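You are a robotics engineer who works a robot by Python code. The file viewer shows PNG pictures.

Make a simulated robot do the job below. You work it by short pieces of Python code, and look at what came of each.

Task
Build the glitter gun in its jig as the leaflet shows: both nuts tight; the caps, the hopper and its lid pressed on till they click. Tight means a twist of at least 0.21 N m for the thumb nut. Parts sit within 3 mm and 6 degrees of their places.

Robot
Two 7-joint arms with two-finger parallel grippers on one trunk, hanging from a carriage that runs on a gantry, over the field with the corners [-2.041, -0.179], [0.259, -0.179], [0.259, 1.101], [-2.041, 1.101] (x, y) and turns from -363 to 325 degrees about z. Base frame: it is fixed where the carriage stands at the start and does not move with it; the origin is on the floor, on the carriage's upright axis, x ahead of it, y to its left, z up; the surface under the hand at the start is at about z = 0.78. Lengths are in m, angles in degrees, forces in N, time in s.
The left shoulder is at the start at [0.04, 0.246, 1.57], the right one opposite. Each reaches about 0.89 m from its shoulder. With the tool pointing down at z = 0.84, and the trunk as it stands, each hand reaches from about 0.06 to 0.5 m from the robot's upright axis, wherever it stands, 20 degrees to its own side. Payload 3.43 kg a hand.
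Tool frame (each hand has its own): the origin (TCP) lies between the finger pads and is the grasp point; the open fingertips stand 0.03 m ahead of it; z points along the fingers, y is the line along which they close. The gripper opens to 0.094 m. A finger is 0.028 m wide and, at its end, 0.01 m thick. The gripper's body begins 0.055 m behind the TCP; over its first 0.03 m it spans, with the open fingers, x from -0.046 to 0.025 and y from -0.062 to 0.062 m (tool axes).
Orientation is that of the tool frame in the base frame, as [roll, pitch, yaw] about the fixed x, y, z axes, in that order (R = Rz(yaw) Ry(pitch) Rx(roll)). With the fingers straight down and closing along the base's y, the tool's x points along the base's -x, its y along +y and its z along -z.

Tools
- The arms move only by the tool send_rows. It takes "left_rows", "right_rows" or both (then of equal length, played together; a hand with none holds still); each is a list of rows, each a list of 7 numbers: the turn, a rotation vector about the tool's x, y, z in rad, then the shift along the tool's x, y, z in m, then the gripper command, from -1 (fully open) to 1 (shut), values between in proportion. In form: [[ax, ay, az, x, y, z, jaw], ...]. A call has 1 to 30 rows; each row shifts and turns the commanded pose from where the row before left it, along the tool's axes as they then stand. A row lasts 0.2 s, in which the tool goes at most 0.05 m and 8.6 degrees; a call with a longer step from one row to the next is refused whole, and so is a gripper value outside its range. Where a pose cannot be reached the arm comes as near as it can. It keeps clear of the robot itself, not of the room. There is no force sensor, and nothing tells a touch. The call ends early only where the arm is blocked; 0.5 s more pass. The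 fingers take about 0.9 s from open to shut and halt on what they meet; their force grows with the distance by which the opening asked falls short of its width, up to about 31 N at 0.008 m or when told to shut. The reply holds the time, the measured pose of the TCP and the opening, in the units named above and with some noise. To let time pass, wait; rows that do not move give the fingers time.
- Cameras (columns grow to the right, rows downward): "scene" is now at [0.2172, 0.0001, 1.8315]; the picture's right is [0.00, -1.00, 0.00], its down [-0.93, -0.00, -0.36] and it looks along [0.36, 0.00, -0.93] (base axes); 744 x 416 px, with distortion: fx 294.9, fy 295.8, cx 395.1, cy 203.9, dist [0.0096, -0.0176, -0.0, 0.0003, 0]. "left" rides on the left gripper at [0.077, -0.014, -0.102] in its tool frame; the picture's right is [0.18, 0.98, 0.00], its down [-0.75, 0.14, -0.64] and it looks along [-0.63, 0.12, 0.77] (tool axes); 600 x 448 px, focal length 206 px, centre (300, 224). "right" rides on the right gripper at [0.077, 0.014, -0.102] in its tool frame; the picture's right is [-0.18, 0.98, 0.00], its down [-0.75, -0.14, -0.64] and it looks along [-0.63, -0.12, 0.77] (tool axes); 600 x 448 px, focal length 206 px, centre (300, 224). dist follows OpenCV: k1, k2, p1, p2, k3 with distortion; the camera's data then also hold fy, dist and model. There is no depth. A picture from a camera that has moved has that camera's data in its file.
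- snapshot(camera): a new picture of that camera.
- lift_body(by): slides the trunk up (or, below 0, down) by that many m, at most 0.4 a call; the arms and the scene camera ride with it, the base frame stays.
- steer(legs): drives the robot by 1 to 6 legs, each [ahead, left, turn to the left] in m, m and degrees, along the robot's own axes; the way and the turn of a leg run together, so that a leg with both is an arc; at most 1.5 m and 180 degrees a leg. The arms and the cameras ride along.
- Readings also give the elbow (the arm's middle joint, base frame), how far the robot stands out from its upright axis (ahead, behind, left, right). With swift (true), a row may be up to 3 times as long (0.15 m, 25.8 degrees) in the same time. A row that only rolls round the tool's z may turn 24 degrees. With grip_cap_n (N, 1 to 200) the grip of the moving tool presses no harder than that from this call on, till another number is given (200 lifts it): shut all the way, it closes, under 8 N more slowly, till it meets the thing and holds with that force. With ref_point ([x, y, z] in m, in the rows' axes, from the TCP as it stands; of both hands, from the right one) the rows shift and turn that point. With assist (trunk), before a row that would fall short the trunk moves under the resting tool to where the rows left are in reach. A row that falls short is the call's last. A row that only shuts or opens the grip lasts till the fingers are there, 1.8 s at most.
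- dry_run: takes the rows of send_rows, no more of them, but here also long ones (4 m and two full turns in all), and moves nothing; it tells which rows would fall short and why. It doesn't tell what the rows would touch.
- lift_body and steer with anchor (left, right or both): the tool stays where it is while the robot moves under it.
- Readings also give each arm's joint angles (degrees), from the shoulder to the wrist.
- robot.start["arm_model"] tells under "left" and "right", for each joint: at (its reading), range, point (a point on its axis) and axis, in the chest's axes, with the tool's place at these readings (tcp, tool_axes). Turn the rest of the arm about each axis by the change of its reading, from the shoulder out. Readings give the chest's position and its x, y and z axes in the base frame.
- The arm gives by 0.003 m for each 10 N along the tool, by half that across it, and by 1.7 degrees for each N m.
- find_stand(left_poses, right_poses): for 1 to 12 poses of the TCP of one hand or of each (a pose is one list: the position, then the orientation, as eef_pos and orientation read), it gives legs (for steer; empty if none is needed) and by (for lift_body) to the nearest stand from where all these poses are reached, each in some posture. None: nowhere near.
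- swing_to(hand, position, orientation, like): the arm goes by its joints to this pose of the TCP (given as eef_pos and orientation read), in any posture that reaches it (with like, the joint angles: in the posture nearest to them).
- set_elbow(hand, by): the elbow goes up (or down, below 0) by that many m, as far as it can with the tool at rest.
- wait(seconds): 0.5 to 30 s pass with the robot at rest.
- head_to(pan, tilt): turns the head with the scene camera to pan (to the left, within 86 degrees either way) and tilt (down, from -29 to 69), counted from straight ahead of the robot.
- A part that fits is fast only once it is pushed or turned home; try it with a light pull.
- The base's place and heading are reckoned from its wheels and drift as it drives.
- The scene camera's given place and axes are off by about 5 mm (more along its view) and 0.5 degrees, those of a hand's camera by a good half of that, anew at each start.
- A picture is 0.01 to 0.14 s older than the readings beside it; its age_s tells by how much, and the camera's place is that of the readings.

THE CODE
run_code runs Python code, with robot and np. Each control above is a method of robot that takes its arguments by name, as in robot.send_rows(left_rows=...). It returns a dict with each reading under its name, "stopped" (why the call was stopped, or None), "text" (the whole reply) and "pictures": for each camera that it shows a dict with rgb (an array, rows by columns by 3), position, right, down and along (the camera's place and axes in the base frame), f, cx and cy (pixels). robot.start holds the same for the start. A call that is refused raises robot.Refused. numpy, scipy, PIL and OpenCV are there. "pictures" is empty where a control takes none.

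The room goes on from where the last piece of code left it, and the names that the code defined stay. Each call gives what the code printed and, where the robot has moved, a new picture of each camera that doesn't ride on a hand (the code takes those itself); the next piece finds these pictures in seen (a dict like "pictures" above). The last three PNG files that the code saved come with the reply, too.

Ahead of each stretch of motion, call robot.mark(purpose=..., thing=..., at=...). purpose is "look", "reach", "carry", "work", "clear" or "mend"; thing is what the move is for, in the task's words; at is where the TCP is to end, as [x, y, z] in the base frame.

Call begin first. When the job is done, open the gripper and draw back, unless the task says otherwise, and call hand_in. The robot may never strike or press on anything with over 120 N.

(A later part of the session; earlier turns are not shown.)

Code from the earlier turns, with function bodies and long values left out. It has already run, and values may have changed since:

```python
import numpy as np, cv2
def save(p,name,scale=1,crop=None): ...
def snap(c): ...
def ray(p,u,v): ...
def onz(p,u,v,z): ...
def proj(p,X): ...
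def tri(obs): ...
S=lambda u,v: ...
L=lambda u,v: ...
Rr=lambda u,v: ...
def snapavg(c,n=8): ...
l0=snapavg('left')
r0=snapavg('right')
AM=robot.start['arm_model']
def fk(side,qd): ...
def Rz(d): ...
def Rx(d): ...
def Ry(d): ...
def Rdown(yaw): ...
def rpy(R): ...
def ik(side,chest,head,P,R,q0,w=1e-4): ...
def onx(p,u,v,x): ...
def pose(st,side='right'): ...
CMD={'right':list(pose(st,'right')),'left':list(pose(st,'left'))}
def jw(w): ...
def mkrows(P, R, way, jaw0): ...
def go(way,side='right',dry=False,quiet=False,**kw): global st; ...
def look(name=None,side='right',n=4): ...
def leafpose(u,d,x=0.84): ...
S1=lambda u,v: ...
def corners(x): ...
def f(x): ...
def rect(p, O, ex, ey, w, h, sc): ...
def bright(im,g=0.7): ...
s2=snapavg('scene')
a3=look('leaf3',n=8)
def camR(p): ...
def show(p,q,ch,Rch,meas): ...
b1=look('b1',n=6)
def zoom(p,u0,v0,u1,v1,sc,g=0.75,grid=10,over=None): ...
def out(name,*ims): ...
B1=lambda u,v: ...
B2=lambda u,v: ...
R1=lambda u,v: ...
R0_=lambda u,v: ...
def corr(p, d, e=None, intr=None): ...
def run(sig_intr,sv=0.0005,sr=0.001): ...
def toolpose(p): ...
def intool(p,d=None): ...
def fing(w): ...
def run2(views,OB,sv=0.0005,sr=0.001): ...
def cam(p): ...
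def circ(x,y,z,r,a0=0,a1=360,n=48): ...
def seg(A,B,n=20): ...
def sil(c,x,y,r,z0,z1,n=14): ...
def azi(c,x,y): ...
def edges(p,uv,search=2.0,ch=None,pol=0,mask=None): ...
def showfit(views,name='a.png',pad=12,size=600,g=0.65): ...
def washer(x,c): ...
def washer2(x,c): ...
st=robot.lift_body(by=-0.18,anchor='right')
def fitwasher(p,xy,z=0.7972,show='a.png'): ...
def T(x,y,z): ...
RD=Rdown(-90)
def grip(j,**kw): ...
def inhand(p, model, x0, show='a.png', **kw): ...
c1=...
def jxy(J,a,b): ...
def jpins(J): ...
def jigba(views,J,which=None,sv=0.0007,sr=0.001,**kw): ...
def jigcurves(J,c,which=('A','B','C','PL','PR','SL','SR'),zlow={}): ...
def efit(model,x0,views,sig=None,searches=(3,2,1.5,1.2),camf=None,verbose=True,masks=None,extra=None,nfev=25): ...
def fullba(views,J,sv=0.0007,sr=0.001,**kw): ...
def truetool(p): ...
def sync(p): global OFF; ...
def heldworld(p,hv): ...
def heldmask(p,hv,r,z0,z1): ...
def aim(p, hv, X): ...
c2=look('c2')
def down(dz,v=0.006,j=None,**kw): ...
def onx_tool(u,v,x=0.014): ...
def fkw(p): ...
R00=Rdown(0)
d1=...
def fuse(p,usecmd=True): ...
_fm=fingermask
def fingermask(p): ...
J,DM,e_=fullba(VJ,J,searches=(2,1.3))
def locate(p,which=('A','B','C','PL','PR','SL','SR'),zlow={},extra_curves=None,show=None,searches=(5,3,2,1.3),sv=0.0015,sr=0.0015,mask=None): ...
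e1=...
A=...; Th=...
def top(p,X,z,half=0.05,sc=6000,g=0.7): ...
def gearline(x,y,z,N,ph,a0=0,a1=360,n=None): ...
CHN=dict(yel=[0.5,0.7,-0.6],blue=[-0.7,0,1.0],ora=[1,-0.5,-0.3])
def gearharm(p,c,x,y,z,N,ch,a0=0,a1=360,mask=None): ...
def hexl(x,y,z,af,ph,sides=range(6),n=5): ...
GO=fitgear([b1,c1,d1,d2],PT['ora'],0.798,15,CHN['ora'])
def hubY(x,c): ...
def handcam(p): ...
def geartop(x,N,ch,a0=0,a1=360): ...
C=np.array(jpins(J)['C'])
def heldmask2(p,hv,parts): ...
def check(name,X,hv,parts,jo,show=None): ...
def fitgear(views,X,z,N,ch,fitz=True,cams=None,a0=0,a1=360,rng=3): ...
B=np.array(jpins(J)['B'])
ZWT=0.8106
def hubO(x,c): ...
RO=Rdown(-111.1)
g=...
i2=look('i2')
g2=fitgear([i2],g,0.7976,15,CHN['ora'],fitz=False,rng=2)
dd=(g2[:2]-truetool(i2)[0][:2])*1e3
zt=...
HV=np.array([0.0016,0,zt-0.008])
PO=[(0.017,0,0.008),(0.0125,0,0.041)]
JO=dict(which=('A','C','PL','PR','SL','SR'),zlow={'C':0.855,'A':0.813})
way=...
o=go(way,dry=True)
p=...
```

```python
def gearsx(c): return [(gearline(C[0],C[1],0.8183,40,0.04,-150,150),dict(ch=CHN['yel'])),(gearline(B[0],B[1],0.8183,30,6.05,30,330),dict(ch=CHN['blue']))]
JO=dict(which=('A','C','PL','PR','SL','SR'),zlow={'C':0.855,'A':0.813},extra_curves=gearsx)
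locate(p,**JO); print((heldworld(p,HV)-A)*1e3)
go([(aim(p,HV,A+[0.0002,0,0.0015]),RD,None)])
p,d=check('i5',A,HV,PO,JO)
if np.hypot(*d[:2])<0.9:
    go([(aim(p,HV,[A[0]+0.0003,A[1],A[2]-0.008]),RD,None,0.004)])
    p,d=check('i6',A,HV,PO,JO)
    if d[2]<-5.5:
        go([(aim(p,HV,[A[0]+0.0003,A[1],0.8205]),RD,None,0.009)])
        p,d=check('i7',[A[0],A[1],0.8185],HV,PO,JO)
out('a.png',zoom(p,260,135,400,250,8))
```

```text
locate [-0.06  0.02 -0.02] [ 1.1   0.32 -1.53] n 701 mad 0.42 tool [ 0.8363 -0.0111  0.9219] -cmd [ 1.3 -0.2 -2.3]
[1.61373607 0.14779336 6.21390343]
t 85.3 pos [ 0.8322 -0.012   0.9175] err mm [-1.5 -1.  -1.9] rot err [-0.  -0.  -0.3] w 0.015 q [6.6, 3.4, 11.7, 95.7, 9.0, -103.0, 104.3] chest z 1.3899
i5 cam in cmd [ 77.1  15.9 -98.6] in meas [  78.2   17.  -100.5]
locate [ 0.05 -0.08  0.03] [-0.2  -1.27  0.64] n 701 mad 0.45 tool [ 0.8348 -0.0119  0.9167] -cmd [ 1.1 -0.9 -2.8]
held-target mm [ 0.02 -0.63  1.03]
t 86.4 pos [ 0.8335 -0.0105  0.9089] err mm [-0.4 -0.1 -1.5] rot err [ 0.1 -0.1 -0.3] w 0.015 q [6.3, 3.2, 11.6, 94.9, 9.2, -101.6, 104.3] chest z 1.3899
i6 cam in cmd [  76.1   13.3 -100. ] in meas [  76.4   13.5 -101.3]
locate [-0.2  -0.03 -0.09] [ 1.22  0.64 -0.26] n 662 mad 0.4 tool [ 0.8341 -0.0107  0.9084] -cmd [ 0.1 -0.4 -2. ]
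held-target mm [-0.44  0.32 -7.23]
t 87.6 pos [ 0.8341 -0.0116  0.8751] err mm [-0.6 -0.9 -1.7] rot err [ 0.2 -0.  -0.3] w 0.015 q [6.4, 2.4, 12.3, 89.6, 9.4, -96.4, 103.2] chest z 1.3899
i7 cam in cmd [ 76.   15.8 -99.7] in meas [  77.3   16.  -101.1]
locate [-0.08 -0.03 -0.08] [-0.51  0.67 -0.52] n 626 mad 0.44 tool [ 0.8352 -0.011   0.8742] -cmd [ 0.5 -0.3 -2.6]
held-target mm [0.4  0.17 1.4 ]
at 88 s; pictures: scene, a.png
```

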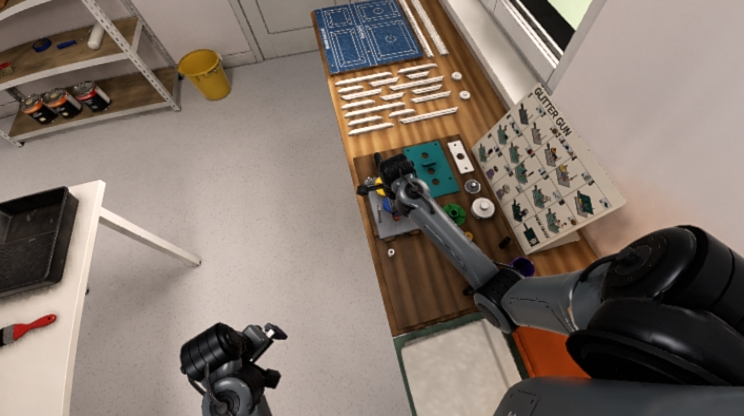

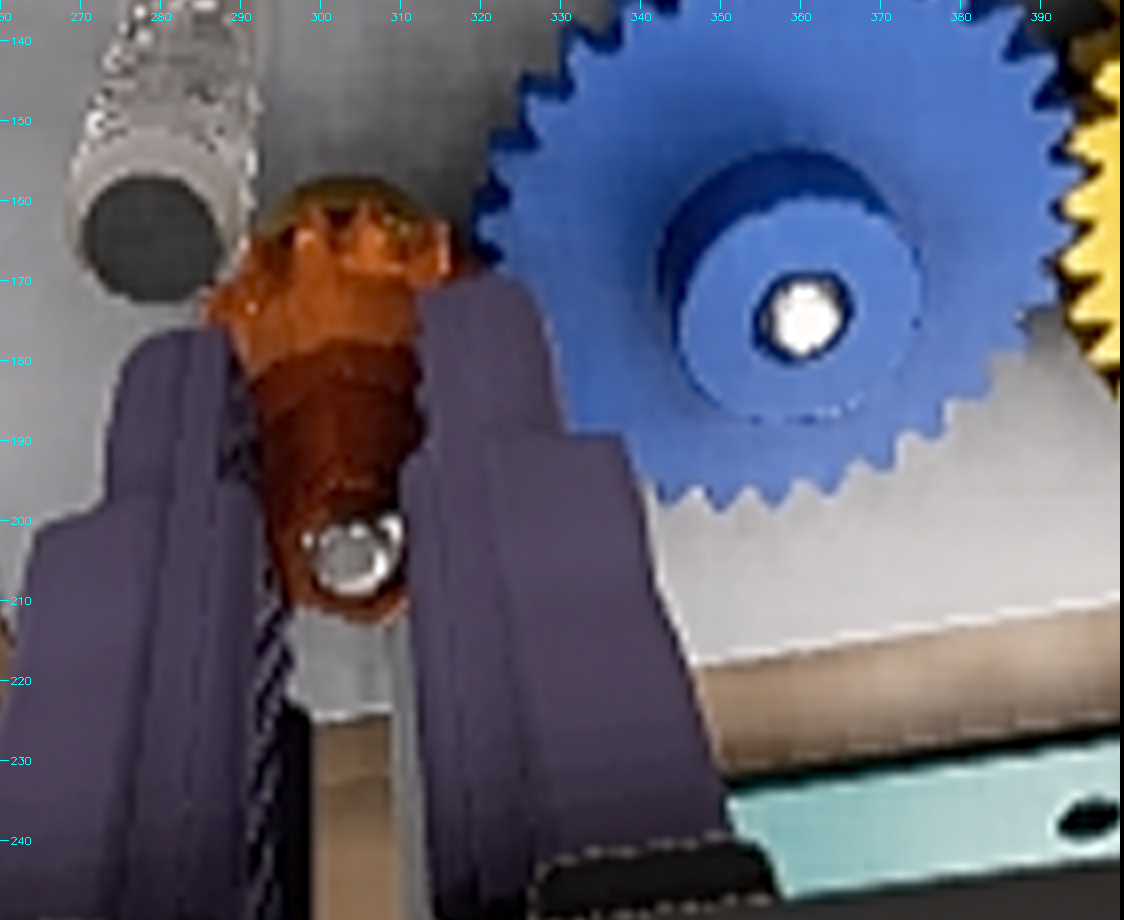

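```python
go([(aim(p,HV,[A[0]+0.0002,A[1],ZWT-0.001]),RD,None,0.004)])
p,d=check('i8',[A[0],A[1],ZWT],HV,PO,JO)
if d[2]<2:
    robot.mark(purpose='clear',thing='orange pinion',at=[0.8348,-0.011,0.92])
    grip(jw(0.031)); i9=look('i9'); i9['mask']=heldmask2(i9,HV,PO); locate(i9,**JO)
    out('a.png',zoom(i9,260,135,400,250,8))
    def spacer(x,c):
        a=azi(c,x[0],x[1]); return [circ(x[0],x[1],x[2],x[3]),circ(x[0],x[1],x[2],x[4],n=24),circ(x[0],x[1],0.7905,x[3],a-60,a+60,16)]
    vs=[b1,c1,c2,d1,f4] if 'f4' in globals() else [b1,c1,c2,d1]
    S1_=efit(spacer,[0.7285,0.0332,0.809,0.009,0.0045],vs,searches=(3,2,1.5,1.2),masks=[fingermask(q) for q in vs]); showfit(vs,'b.png',size=330)
```

```text
t 88.5 pos [ 0.8339 -0.011   0.8645] err mm [-0.6 -0.2 -2. ] rot err [ 0.2 -0.  -0.3] w 0.015 q [6.4, 2.1, 12.5, 87.9, 9.5, -94.7, 103.0] chest z 1.3899
i8 cam in cmd [ 76.3  14.6 -99.4] in meas [  76.9   14.8 -101.1]
locate [-0.08  0.01 -0.03] [0.63 0.32 0.14] n 614 mad 0.46 tool [ 0.8351 -0.0111  0.8642] -cmd [ 0.6 -0.3 -2.2]
held-target mm [ 0.39  0.03 -0.66]
t 89.0 pos [ 0.8341 -0.011   0.8645] err mm [-0.4 -0.2 -2. ] rot err [ 0.2 -0.  -0.3] w 0.0311 q [6.4, 2.1, 12.5, 87.9, 9.5, -94.6, 103.0] chest z 1.3899
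i9 cam in cmd [ 76.3  14.7 -99.4] in meas [  76.9   14.7 -101.1]
locate [-0.07  0.09 -0.03] [ 0.76  0.28 -0.49] n 601 mad 0.43 tool [ 0.8352 -0.0111  0.8636] -cmd [ 0.7 -0.3 -2.9]
fit [0.728  0.0333 0.8094 0.0091 0.0044] n 341 / 352 mad px 0.36
at 89 s; pictures: scene, a.png, b.png
```

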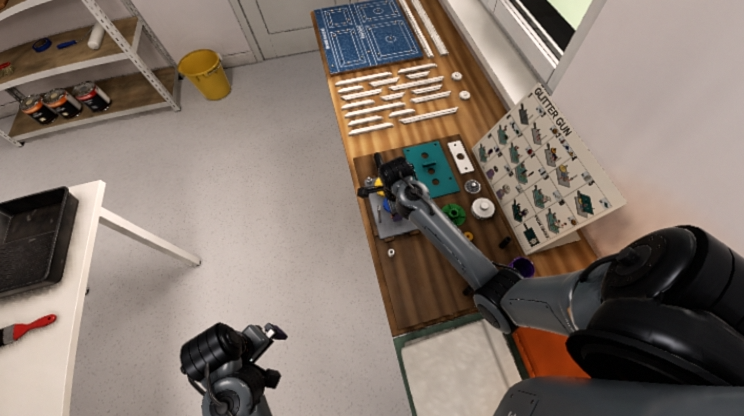

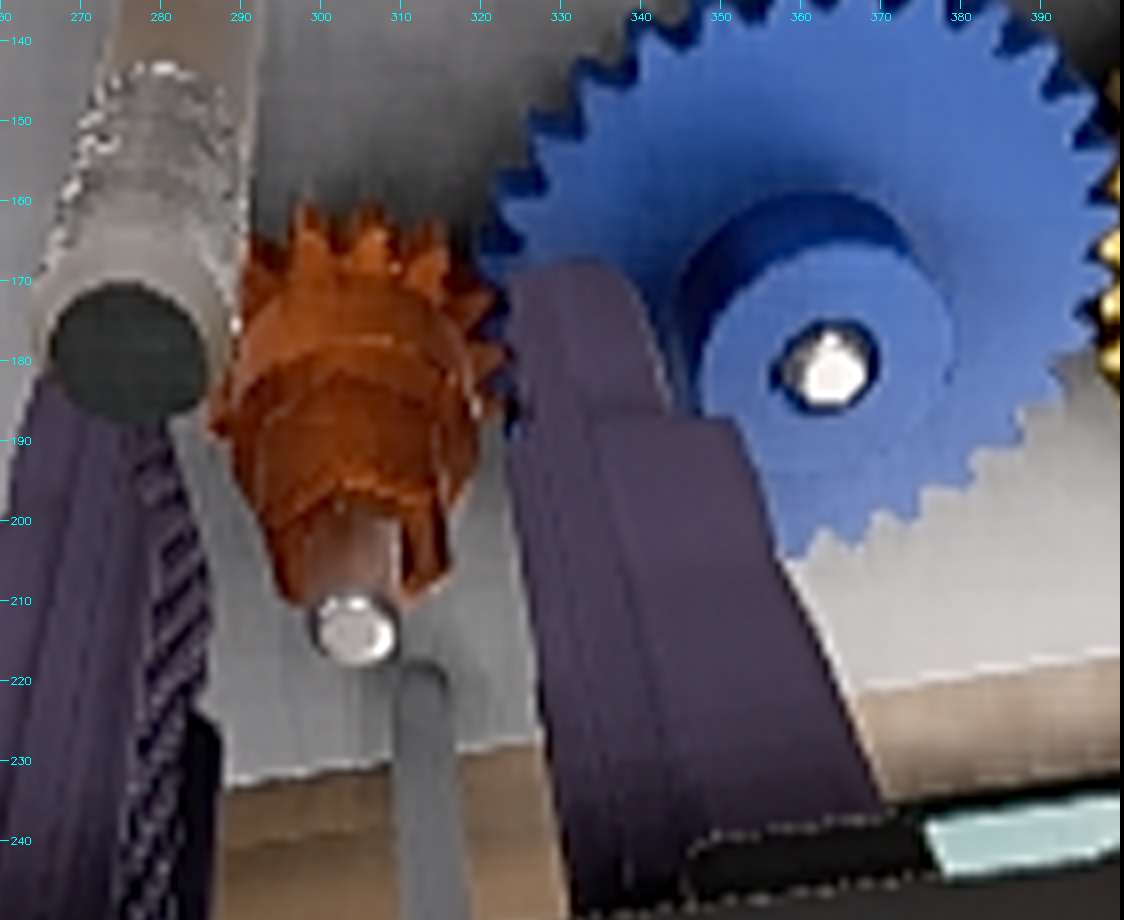

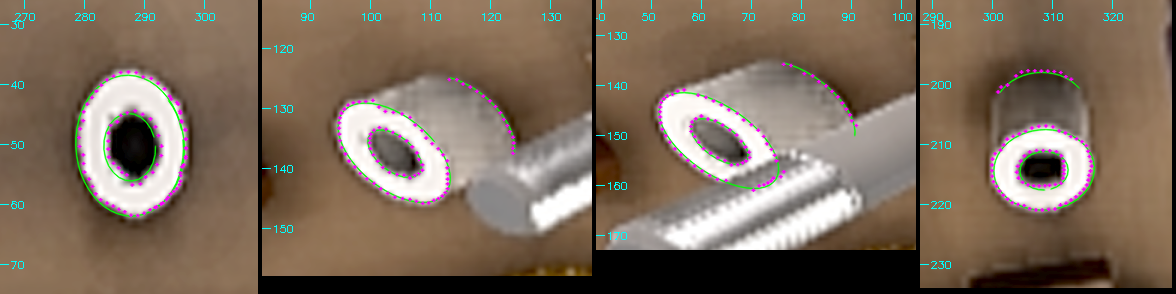

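```python
OFF=np.array([-0.001,0.0,-0.002])
way=[(T(0.835,-0.011,0.90),RD,None,0.04),(T(0.81,-0.008,0.908),RD,None),(T(S1_[0],S1_[1],0.875),RD,jw(0.036))]
robot.mark(purpose='reach',thing='first white spacer',at=[0.728,0.033,0.832])
go(way); j1=look('j1'); fuse(j1)
ZS=0.8100
def fitsp(p,xy,zt=ZS,zb=0.7903,show='a.png'):
    def m(x,c):
        a=azi(c,x[0],x[1]); return [circ(x[0],x[1],zt,x[2]),circ(x[0],x[1],zt,x[3],n=24),circ(x[0],x[1],x[4],x[2],a-60,a+60,16)]
    x=efit(m,[xy[0],xy[1],0.009,0.0045,zb],[p],searches=(4,2,1.5,1.2),sig=[.005,.005,.0005,.0005,.002],masks=[fingermask(p)])
    if show: showfit([p],show)
    return x
w=fitsp(j1,S1_)
if np.hypot(*(w[:2]-S1_[:2]))<0.003:
    go([(T(w[0],w[1],0.844),RD,None,0.03),(T(w[0],w[1],0.832),RD,None,0.008)])
    j2=look('j2'); fuse(j2); w2=fitsp(j2,w,show='b.png'); dd=(w2[:2]-truetool(j2)[0][:2])*1e3; print(dd)
```

```text
t 90.5 pos [0.7281 0.0318 0.8744] err mm [-0.9 -1.5 -2.6] rot err [ 0.1 -0.3 -0.4] w 0.0361 q [-6.1, 2.2, -2.3, 103.5, 14.5, -97.2, 113.3] chest z 1.3899
j1 cam in cmd [ 76.9  14.4 -98.8] in meas [  78.7   15.3 -101.2]
fused [0.7282 0.0329 0.8744] spread [0.7 0.7 0.4]
fit [0.7287 0.0335 0.0091 0.0046 0.7914] n 88 / 88 mad px 0.18
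t 91.5 pos [0.7288 0.0335 0.8348] err mm [-0.7 -0.4  0.2] rot err [ 0.1 -0.1 -0.3] w 0.0361 q [-5.8, 0.3, -1.1, 96.7, 14.6, -90.7, 111.6] chest z 1.3899
j2 cam in cmd [  78.1   12.9 -101.3] in meas [  78.7   13.4 -100.9]
fused [0.7281 0.0343 0.8336] spread [0.5 0.6 0.9]
fit [0.7273 0.0334 0.0089 0.0046 0.7913] n 88 / 88 mad px 0.3
[-0.8044009  -0.83213637]
at 92 s; pictures: scene, a.png, b.png
```

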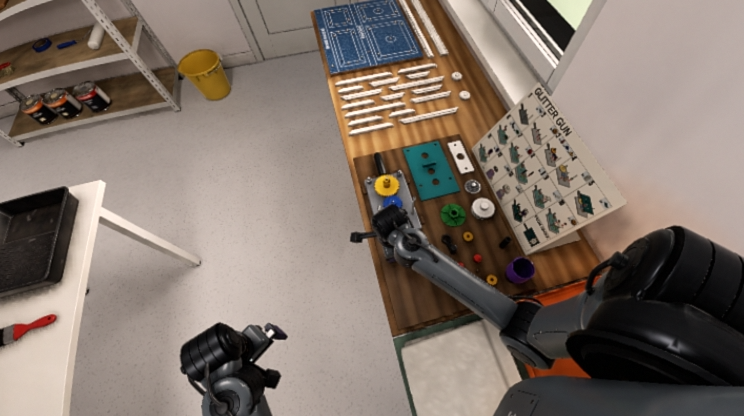

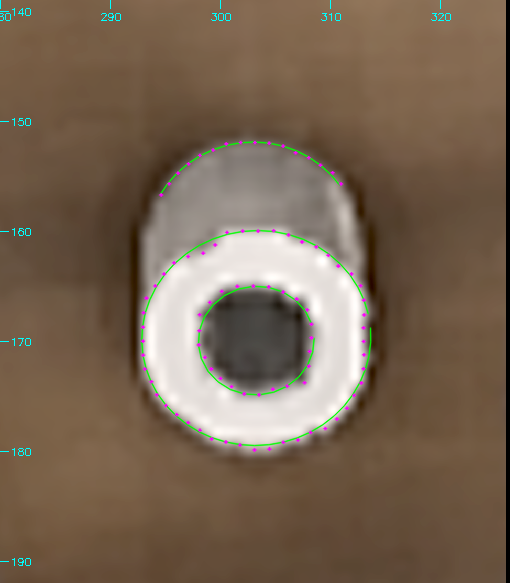

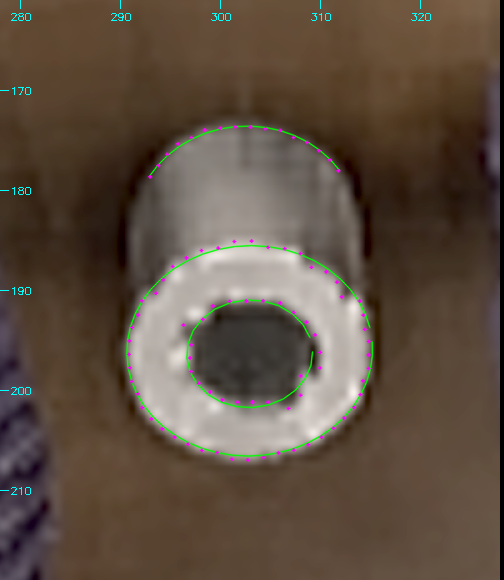

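```python
grip(1.0); j3=look('j3'); zt=0.8097-truetool(j2)[0][2]
def spH(x,c): return [circ(x[0],x[1],zt,0.009,110,250,20),circ(x[0],x[1],zt,0.009,-70,60,20),circ(x[0],x[1],zt,x[2],n=24),circ(x[0],x[1],zt-0.0187,0.009,120,240,16)]
hh=inhand(j3,spH,[0.0008,0,0.0045],masks=[_fm(j3)],searches=(2,1.5,1.2),show=None)
HV=np.array([hh[0],hh[1],zt-0.019]); PS=[(0.009,0,0.019)]
PL=np.array(jpins(J)['PL']); PR=np.array(jpins(J)['PR']); OFF=np.array([0.0002,-0.0003,-0.0022])
def gearsx(c): return [(gearline(C[0],C[1],0.8183,40,0.04,-150,150),dict(ch=CHN['yel'])),(gearline(B[0],B[1],0.8183,30,6.05,30,150),dict(ch=CHN['blue'])),(gearline(B[0],B[1],0.8183,30,6.05,210,330),dict(ch=CHN['blue']))]
JO=dict(which=('A','C','PL','PR','SL','SR'),zlow={'C':0.855,'A':0.852},extra_curves=gearsx)
robot.mark(purpose='carry',thing='first white spacer',at=[0.8347,0.041,0.863])
way=[(T(0.729,0.034,0.875),RD,None,0.04),(T(0.765,0.038,0.95),RD,None),(T(0.80,0.0405,0.968),RD,None),(Th(PL+[0,0,0.011],RD,HV),RD,None),(Th(PL+[0,0,0.005],RD,HV),RD,None)]
o=go(way,dry=True)
if 'every row' in o['text'] and 0.014<st['right_gripper_width']<0.02:
    go(way); p,d=check('j4',PL,HV,PS,JO,show='a.png')
    hh2=inhand(p,spH,hh,masks=[_fm(p)],searches=(2,1.5,1.2),show='b.png')
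```

```text
t 92.5 pos [0.7287 0.0333 0.8349] err mm [-0.8 -0.6  0.3] rot err [ 0.2 -0.2 -0.3] w 0.0168 q [-5.8, 0.3, -1.1, 96.8, 14.6, -90.7, 111.6] chest z 1.3899
j3 cam in cmd [  78.    12.8 -101.3] in meas [  79.    13.5 -100.7]
fit [ 0.0013 -0.0001  0.0053] n 61 / 80 mad px 0.53
7 rows: every row is in reach
t 94.4 pos [0.8332 0.0417 0.9626] err mm [-1.4 -0.  -1. ] rot err [ 0.1 -0.2 -0.3] w 0.0165 q [11.5, 4.2, 4.3, 97.0, 10.2, -108.9, 110.3] chest z 1.3899
j4 cam in cmd [  76.8   13.7 -100.4] in meas [  77.1   15.1 -101.2]
locate [-0.04 -0.09  0.04] [-0.24 -0.91 -1.29] n 618 mad 0.31 tool [0.8338 0.041  0.9606] -cmd [-0.8 -0.8 -3. ]
held-target mm [-0.75 -0.32  4.17]
fit [0.001  0.0001 0.0052] n 60 / 80 mad px 0.37
at 94 s; pictures: scene, a.png, b.png
```

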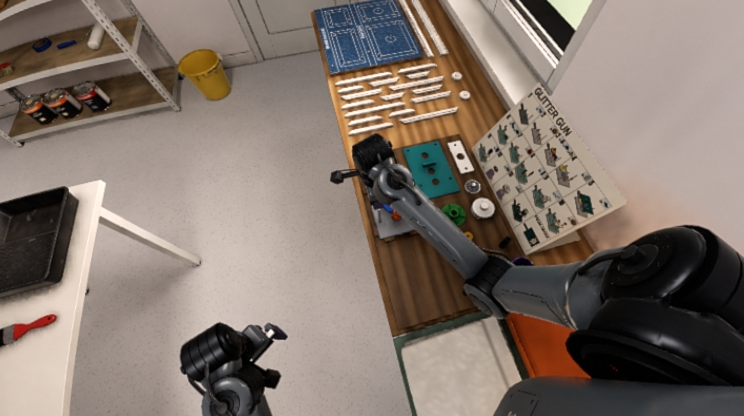

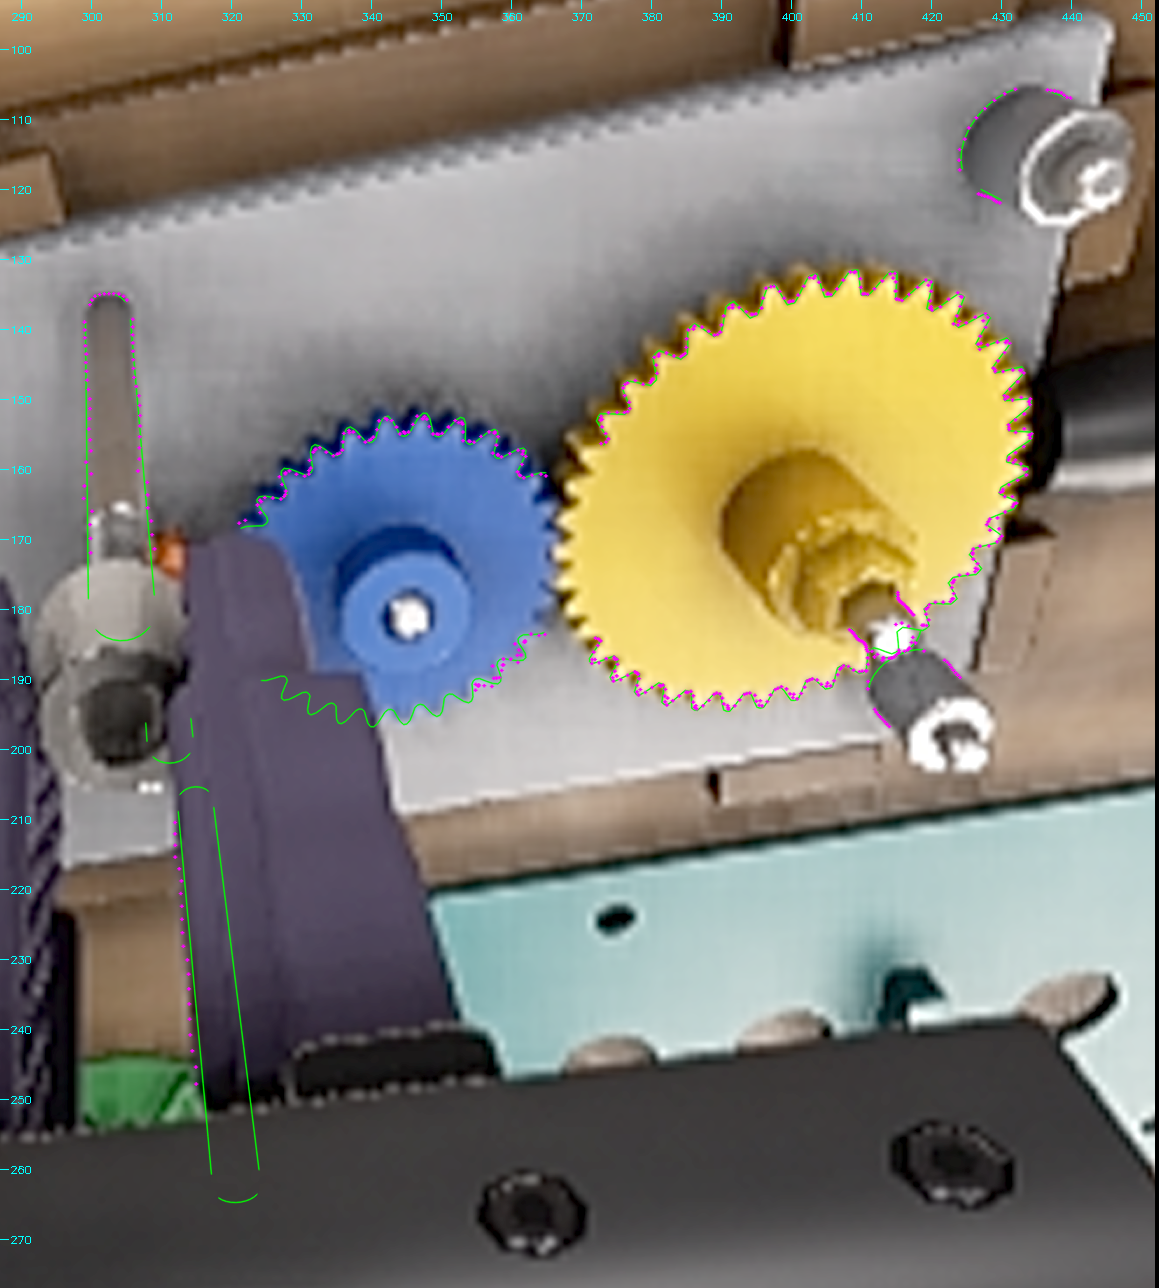

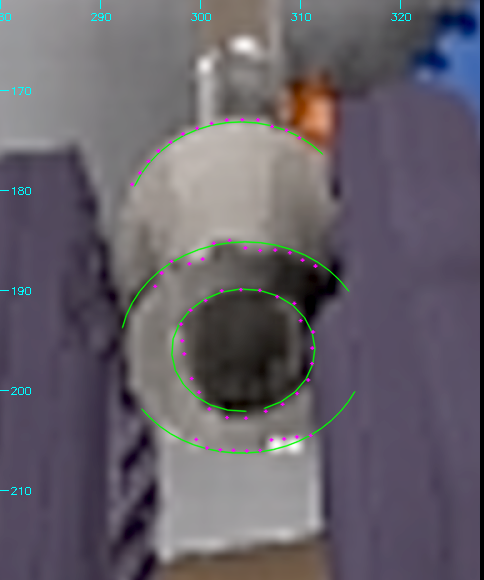

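```python
_fm0=_fm
def _fm(p): return cv2.dilate(_fm0(p).astype(np.uint8),np.ones((4,4),np.uint8))>0
HV[:2]=[0.0009,0]
locate(p,**JO); print((heldworld(p,HV)-PL)*1e3)
go([(aim(p,HV,PL+[0.0002,0,0.001]),RD,None),(aim(p,HV,PL+[0.0002,0,-0.008]),RD,None,0.004)])
p,d=check('j5',PL,HV,PS,JO); j5=p
if d[2]<-5.5:
    X=aim(p,HV,PL); X[2]=p['cmd'][0][2]+(0.8635-truetool(p)[0][2])
    go([(X,RD,None,0.014)])
    p,d=check('j6',[PL[0],PL[1],J[3]],HV,PS,JO)
out('a.png',zoom(j5,270,150,340,260,7),zoom(p,270,150,340,260,7))
```

```text
locate [-0.04 -0.09  0.05] [-0.29 -0.89 -1.32] n 610 mad 0.31 tool [0.8338 0.041  0.9606] -cmd [-0.8 -0.7 -3.1]
[-0.67970457  0.10308789  4.14548218]
t 95.6 pos [0.834  0.0404 0.9492] err mm [-1.5 -1.2 -2.3] rot err [ 0.1 -0.1 -0.3] w 0.0165 q [11.2, 4.0, 4.6, 95.3, 10.4, -107.0, 109.9] chest z 1.3899
j5 cam in cmd [ 76.2  15.1 -99.8] in meas [  77.7   16.4 -101.9]
locate [ 0.03  0.05 -0.01] [-0.44 -0.41 -0.88] n 585 mad 0.31 tool [0.8355 0.0406 0.9485] -cmd [ 0.1 -1.  -3. ]
held-target mm [ 0.93 -0.38 -7.92]
t 97.5 pos [0.833  0.0421 0.866 ] err mm [-1.5  0.1 -0.5] rot err [ 0.1 -0.2 -0.3] w 0.0165 q [10.0, 1.8, 6.0, 83.9, 11.1, -93.9, 107.8] chest z 1.3899
j6 cam in cmd [  75.8   14.1 -100.6] in meas [  76.    15.6 -100.9]
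locate [-0.06  0.01 -0.  ] [ 0.13 -0.2  -0.43] n 400 mad 0.37 tool [0.8345 0.0408 0.8647] -cmd [-0.1 -1.2 -1.8]
held-target mm [-0.09 -0.14 18.65]
at 97 s; pictures: scene, a.png
```

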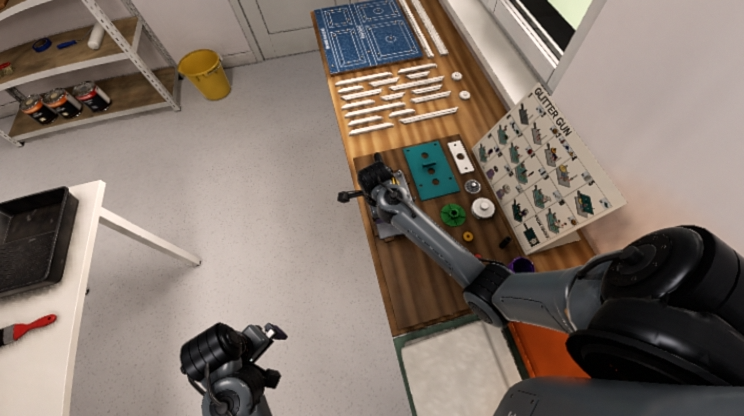

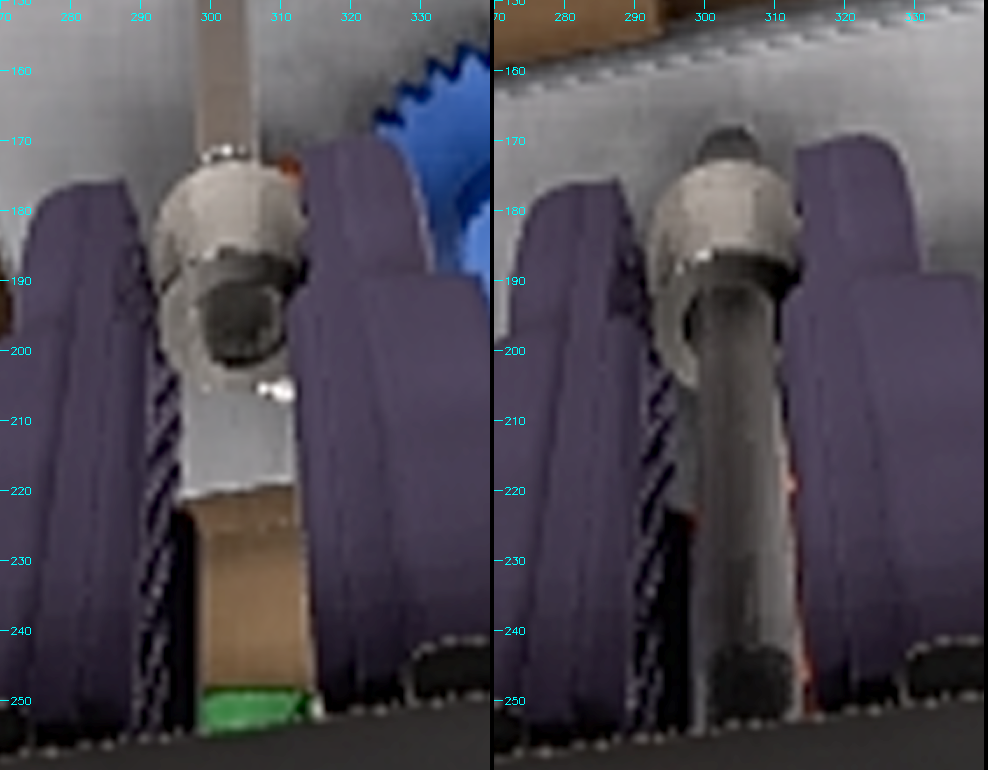

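```python
robot.mark(purpose='clear',thing='first white spacer',at=[0.8347,0.041,0.955])
grip(jw(0.034)); j7=look('j7'); j7['mask']=heldmask2(j7,HV-[0,0,0.018],PS); locate(j7,**JO)
sp=fitsp(j7,PL,zt=J[3]+0.019,zb=J[3],show='a.png')
r0['e']=np.r_[0,0,-0.0015,0.0003,0.004,0]
print(tri([(cam(r0),555/2,316/2),(cam(a3),600-1185/2,448-603/2)]))
out('b.png',zoom(r0,250,110,380,215,8))
out('c.png',zoom(e1,0,190,190,330,5),zoom(a3,0,110,60,200,5))
```

```text
t 98.2 pos [0.8329 0.042  0.8661] err mm [-1.6 -0.  -0.4] rot err [ 0.1 -0.2 -0.3] w 0.0342 q [10.0, 1.8, 6.0, 83.9, 11.1, -94.0, 107.8] chest z 1.3899
j7 cam in cmd [  75.8   14.  -100.6] in meas [  76.1   15.6 -100.8]
locate [-0.02  0.09  0.02] [ 0.17 -0.29  0.27] n 351 mad 0.36 tool [0.8343 0.0408 0.8654] -cmd [-0.3 -1.2 -1.1]
numpy/_core/fromnumeric.py:3860: RuntimeWarning: Mean of empty slice.
  return _methods._mean(a, axis=axis, dtype=dtype,
numpy/_core/_methods.py:144: RuntimeWarning: invalid value encountered in scalar divide
  ret = ret.dtype.type(ret / rcount)
fit [0.8347 0.0401 0.009  0.0045 0.8031] n 0 / 88 mad px nan
(array([ 0.58506726, -0.35155478,  0.79976538]), [array([-1.4,  1.1]), array([-7.1, -2.3])])
at 98 s; pictures: scene, a.png, b.png, c.png
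```

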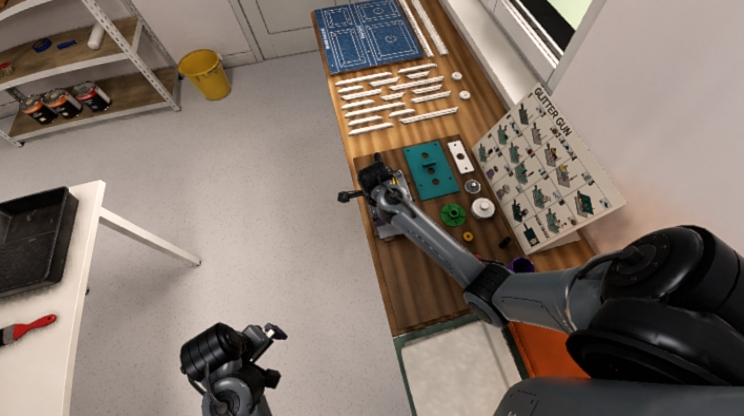

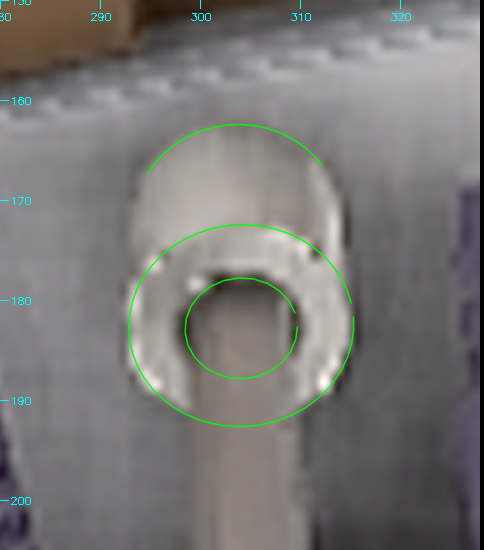

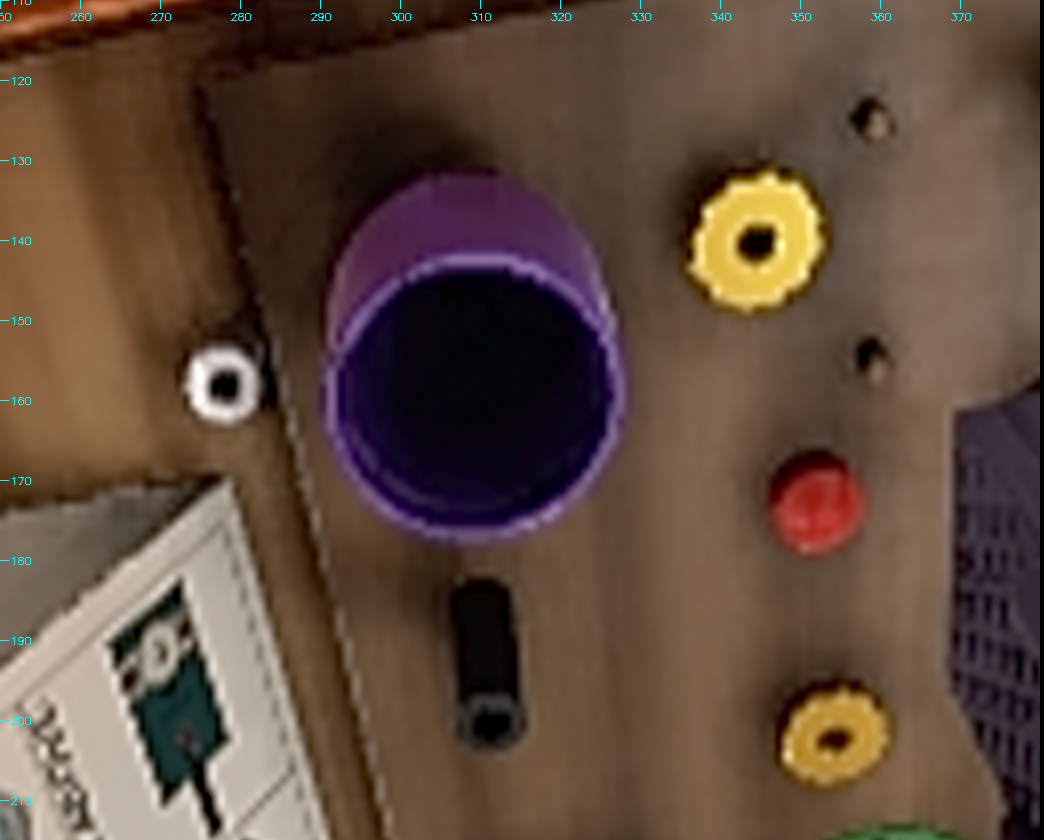

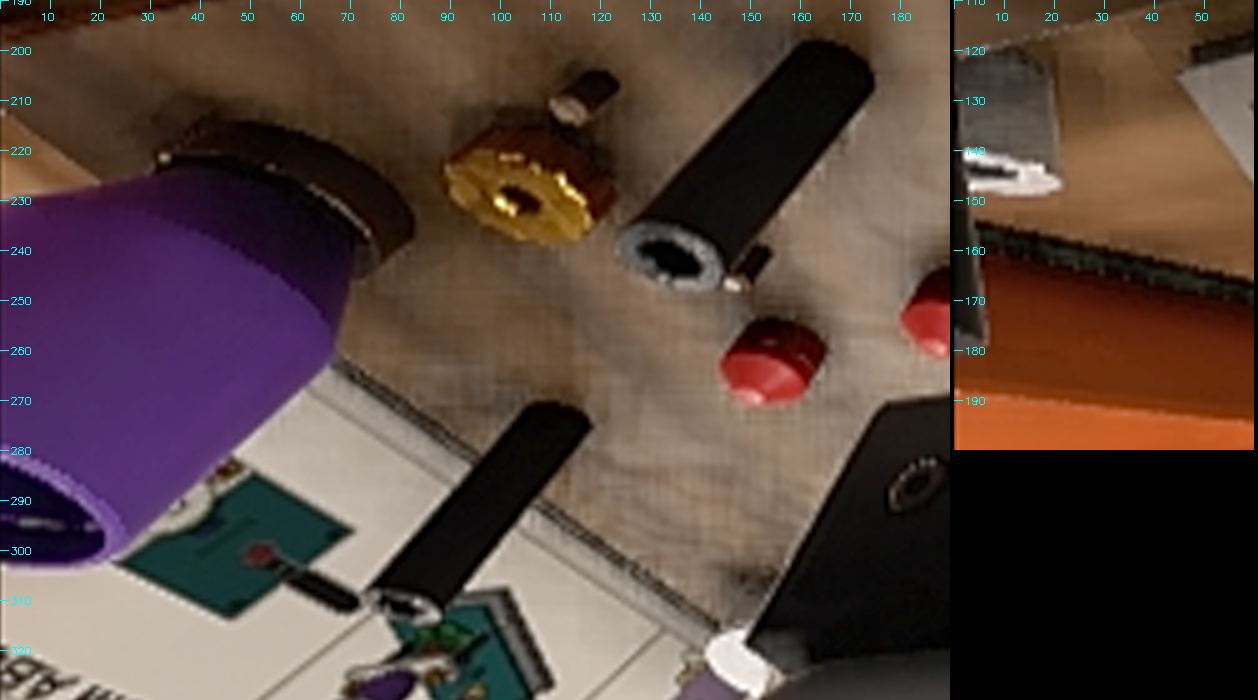

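```python
print('hopper',tri([(cam(r0),309,159.7),(l0,73/2,297/2),(s2,355+877/6,155+765/6)]))
for z in (0.87,0.88,0.89): print(z,onz(cam(r0),309,159.7,z), np.linalg.norm(onz(cam(r0),290.5,159.7,z)-onz(cam(r0),328,159.7,z))/2)
def hop(x,c): return [circ(x[0],x[1],x[2],x[3],n=80)]
HP=efit(hop,[0.572,-0.292,0.882,0.030],[r0,e1],searches=(6,4,3,2)); showfit([r0,e1],'a.png')
print('tube1',tri([(cam(r0),803/2,265/2),(cam(e1),134.5,241)]),tri([(cam(r0),311,200),(cam(e1),80,311)]))
print('spacer',tri([(cam(r0),278,158),(cam(a3),9,144.5)]))
print('leaflet corner',tri([(cam(r0),278.5,170),(cam(a3),46,124)]))
print('board edge',onz(cam(r0),275,120,0.79),onz(cam(r0),292,190,0.79),'tray',onz(cam(r0),250,117,0.80))
print('stand',onz(cam(r0),392/2,368/2,0.782))
out('b.png',zoom(r0,140,60,340,290,5))
```

```text
hopper (array([ 0.57108216, -0.29195154,  0.86840845]), [array([-3.2,  1.3]), array([0.1, 2.8]), array([-1.2,  2.1])])
0.87 [ 0.56931852 -0.28648194  0.87      ] 0.030118874892339602
0.88 [ 0.56520131 -0.28617684  0.88      ] 0.02917755735486981
0.89 [ 0.56108409 -0.28587175  0.89      ] 0.02823623981740007
fit [ 0.5664 -0.2918  0.8809  0.031 ] n 63 / 160 mad px 1.19
tube1 (array([ 0.56025439, -0.13801977,  0.85123546]), [array([-0.1, -0.3]), array([0.3, 0.4])]) (array([ 0.6590545 , -0.29614545,  0.84982603]), [array([0. , 0.1]), array([-0.1, -0.1])])
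spacer (array([ 0.5861329 , -0.35137213,  0.79807434]), [array([-1.6,  1.3]), array([-8.1, -2.7])])
leaflet corner (array([ 0.61615109, -0.35818872,  0.78427604]), [array([-1. ,  0.8]), array([-4.9, -2.1])])
board edge [ 0.51891044 -0.33682754  0.79      ] [ 0.66383489 -0.33709257  0.79      ] tray [ 0.50427475 -0.37635312  0.8       ]
stand [ 0.61363004 -0.54433073  0.782     ]
at 98 s; pictures: a.png, b.png
```

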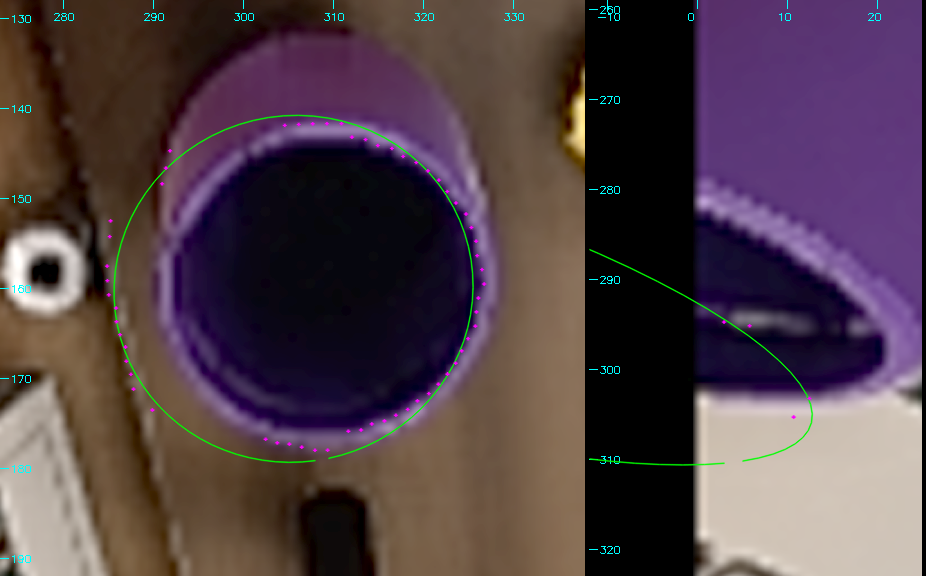

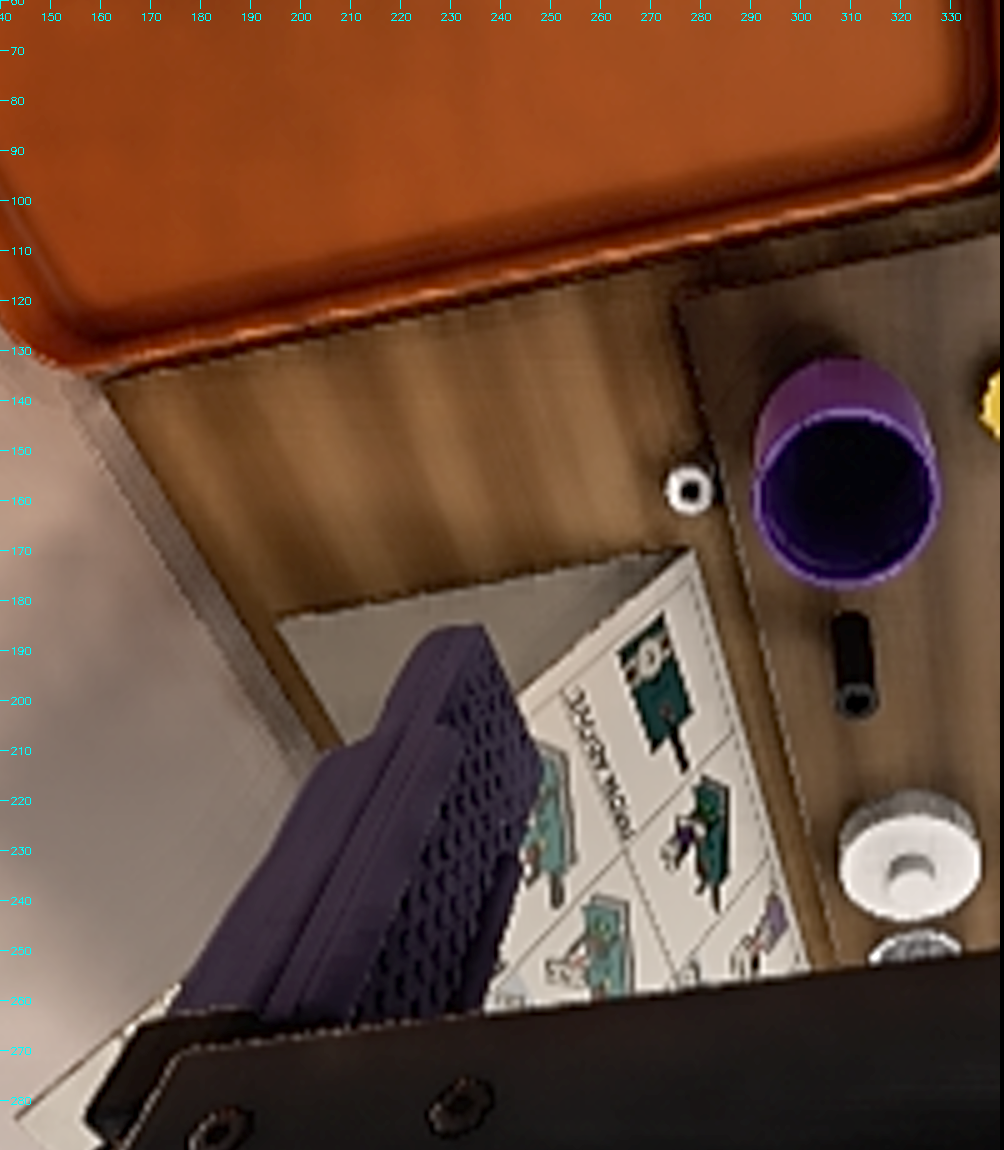

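```python
OFF=np.array([-0.001,0.0,-0.002])
way=[(T(0.8345,0.041,0.955),RD,None,0.04),(T(0.80,-0.02,0.96),RD,None),(T(0.68,-0.22,0.945),RD,jw(0.030)),(T(0.60,-0.335,0.925),RD,None),(T(0.585,-0.35,0.895),RD,None,0.03)]
o=go(way+[(T(0.585,-0.35,0.822),RD,None)],dry=True)
if 'every row' in o['text']:
    robot.mark(purpose='reach',thing='second white spacer',at=[0.585,-0.350,0.822])
    go(way); k1=look('k1'); fuse(k1); print(st['right_elbow'])
    out('a.png',zoom(k1,150,0,450,270,4))
```

```text
19 rows: right hand would fall short: row 19 (row 19: the arm would meet the robot's body; short by 0.01 m and 0.0 degrees; another posture of the arm reaches the last pose; with assist the robot looks for a place from which the rows are in reach)
at 98 s; pictures: scene
```

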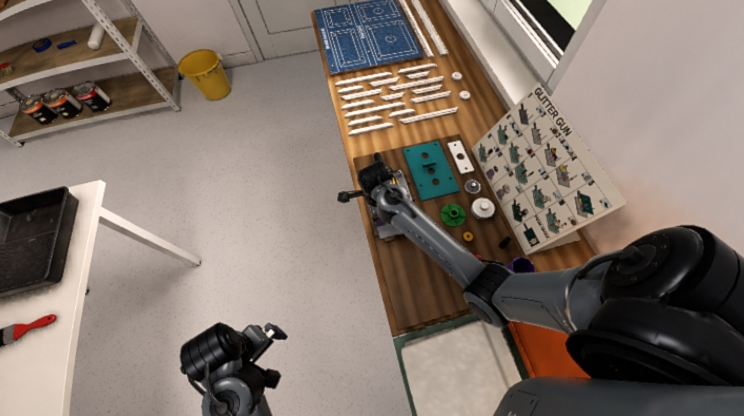

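```python
rng=np.random.default_rng(0)
def postures(P,R,cz=1.39,hd=34.77,ch=None,n=25):
    ch=np.array([0.2548,0.0218,cz]) if ch is None else ch; sol=[]
    rg=np.array(AM['right']['range'],float)
    for i in range(n):
        q,e=ik('right',ch,hd,P,R,rng.uniform(rg[:,0],rg[:,1]),w=1e-5)
        if e<2e-3: sol.append(np.r_[q,Rz(hd)@fk('right',q)[2][3]+ch])
    for s_ in sorted(sol,key=lambda a:a[2]): print(np.round(s_[:7]),np.round(s_[7:],2))
postures((0.585,-0.35,0.822),RD)
print(robot.find_stand(right_poses=[[0.585,-0.35,0.822,*rpy(RD)],[0.585,-0.35,0.92,*rpy(RD)]])['text'])
for wy in ([(T(0.8345,0.041,0.955),RD,None,0.04),(T(0.80,-0.02,0.96),RD,None),(T(0.68,-0.22,0.945),RD,None),(T(0.60,-0.335,0.925),RD,None),(T(0.585,-0.35,0.895),RD,None,0.03),(T(0.585,-0.35,0.822),RD,None,0.008)],
   [(T(0.8345,0.041,0.955),RD,None,0.04),(T(0.80,-0.02,0.96),RD,None),(T(0.74,-0.28,0.945),RD,None),(T(0.64,-0.335,0.925),RD,None),(T(0.585,-0.35,0.91),RD,None,0.03),(T(0.585,-0.35,0.822),RD,None,0.012)],
   [(T(0.8345,0.041,0.955),RD,None,0.04),(T(0.80,-0.02,0.96),RD,None),(T(0.62,-0.15,0.93),RD,None),(T(0.585,-0.33,0.925),RD,None),(T(0.585,-0.35,0.895),RD,None,0.03),(T(0.585,-0.35,0.822),RD,None,0.012)]):
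    go(wy,dry=True)
```

```text
[  58.   91. -144.  110.   -5.  -20. -144.] [ 0.62 -0.44  1.36]
[  58.   91. -144.  110.   -5.  -20. -144.] [ 0.62 -0.44  1.36]
[  58.   91. -144.  110.   -5.  -20. -144.] [ 0.62 -0.44  1.36]
[  10.   91.  -97.  110.   -4.  -20. -144.] [ 0.62 -0.44  1.36]
[   7.   91.  -93.  110.   -4.  -20. -144.] [ 0.62 -0.44  1.36]
[   3.   91.  -89.  110.   -4.  -20. -144.] [ 0.62 -0.44  1.36]
[ -58.   91.  -29.  110.   -3.  -20. -143.] [ 0.63 -0.43  1.36]
[-56.  24.  36. 106. -61. -40. 169.] [ 0.32 -0.42  1.2 ]
[-56.  24.  36. 106. -61. -40. 169.] [ 0.32 -0.42  1.2 ]
[ -2. -20.  75. 107.  51. -86.  -2.] [ 0.38 -0.09  1.06]
[ 167.   89.  107.  110.   -4.  -20. -144.] [ 0.62 -0.43  1.36]
[ 33.  -5. 111. 103.  81. -61. -69.] [ 0.57 -0.06  1.1 ]
[ 33.  -5. 111. 103.  81. -61. -69.] [ 0.57 -0.06  1.1 ]
[ 62.  22. 144. 107.  55. -37. -95.] [ 0.72 -0.13  1.22]
[ 62.  22. 144. 107.  55. -37. -95.] [ 0.72 -0.13  1.22]
[ 129.   89.  144.  110.   -3.  -20. -143.] [ 0.63 -0.43  1.36]
[ 129.   89.  144.  110.   -3.  -20. -143.] [ 0.63 -0.43  1.36]
legs: []
by: 0.0
27 rows: right hand would fall short: row 27 (row 27: the arm would meet the robot's body; short by 0.006 m and 0.0 degrees; another posture of the arm reaches the last pose; with assist the robot looks for a place from which the rows are in reach)
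24 rows: right hand would fall short: row 23 (row 23: the arm would meet the robot's body; short by 0.01 m and 0.0 degrees; another posture of the arm reaches the last pose; with assist the robot looks for a place from which the rows are in reach)
24 rows: right hand would fall short: row 24 (row 24: the arm would meet the robot's body; short by 0.01 m and 0.0 degrees; another posture of the arm reaches the last pose; with assist the robot looks for a place from which the rows are in reach)
at 98 s; pictures: scene
```

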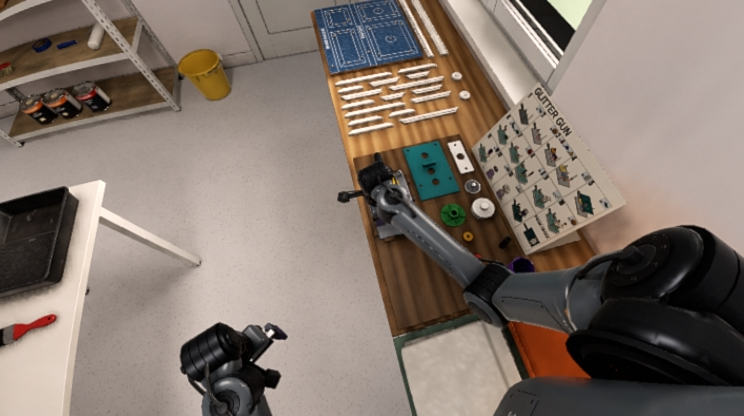

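```python
way=[(T(0.8345,0.041,0.955),RD,None,0.04),(T(0.80,-0.02,0.96),RD,None),(T(0.68,-0.22,0.945),RD,jw(0.030)),(T(0.585,-0.35,0.93),RD,None)]
o=go(way+[(T(0.585,-0.35,0.85),RD,None,0.02)],dry=True)
def lift(by,**kw):
    global st
    z0=st['chest position'][2]; st=robot.lift_body(by=by,**kw)
    if not kw.get('anchor'):
        for s_ in('left','right'): CMD[s_][0]=CMD[s_][0]+[0,0,by]
    print('lift',st['stopped'],'chest',st['chest position'],'tcp',st['right_eef_pos'],'err',np.round((pose(st)[0]-CMD['right'][0])*1e3,1),st['right_joint angles'])
if 'every row' in o['text']:
    robot.mark(purpose='reach',thing='second white spacer',at=[0.585,-0.350,0.822])
    go(way); lift(-0.035); k1=look('k1'); fuse(k1); print(st['right_elbow'])
    out('a.png',zoom(k1,150,0,450,270,4))
```

```text
19 rows: every row is in reach
t 102.1 pos [ 0.5843 -0.3499  0.9305] err mm [-1.7  0.1 -1.5] rot err [ 0.2 -0.  -0. ] w 0.0303 q [-25.6, -13.3, 54.4, 125.8, 53.5, -106.9, 18.2] chest z 1.3903
lift None chest [0.2545, 0.021, 1.3576] tcp [0.5818, -0.3494, 0.8968] err [-4.2  0.6 -0.2] [-26.0, -13.0, 53.7, 125.5, 54.6, -106.6, 17.7]
k1 cam in cmd [  77.4   12.9 -101.1] in meas [  76.8   16.9 -101.3]
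fused [ 0.5833 -0.3496  0.8958] spread [1.  0.1 0.8]
[0.2922, -0.191, 1.0474]
at 103 s; pictures: scene, a.png
```

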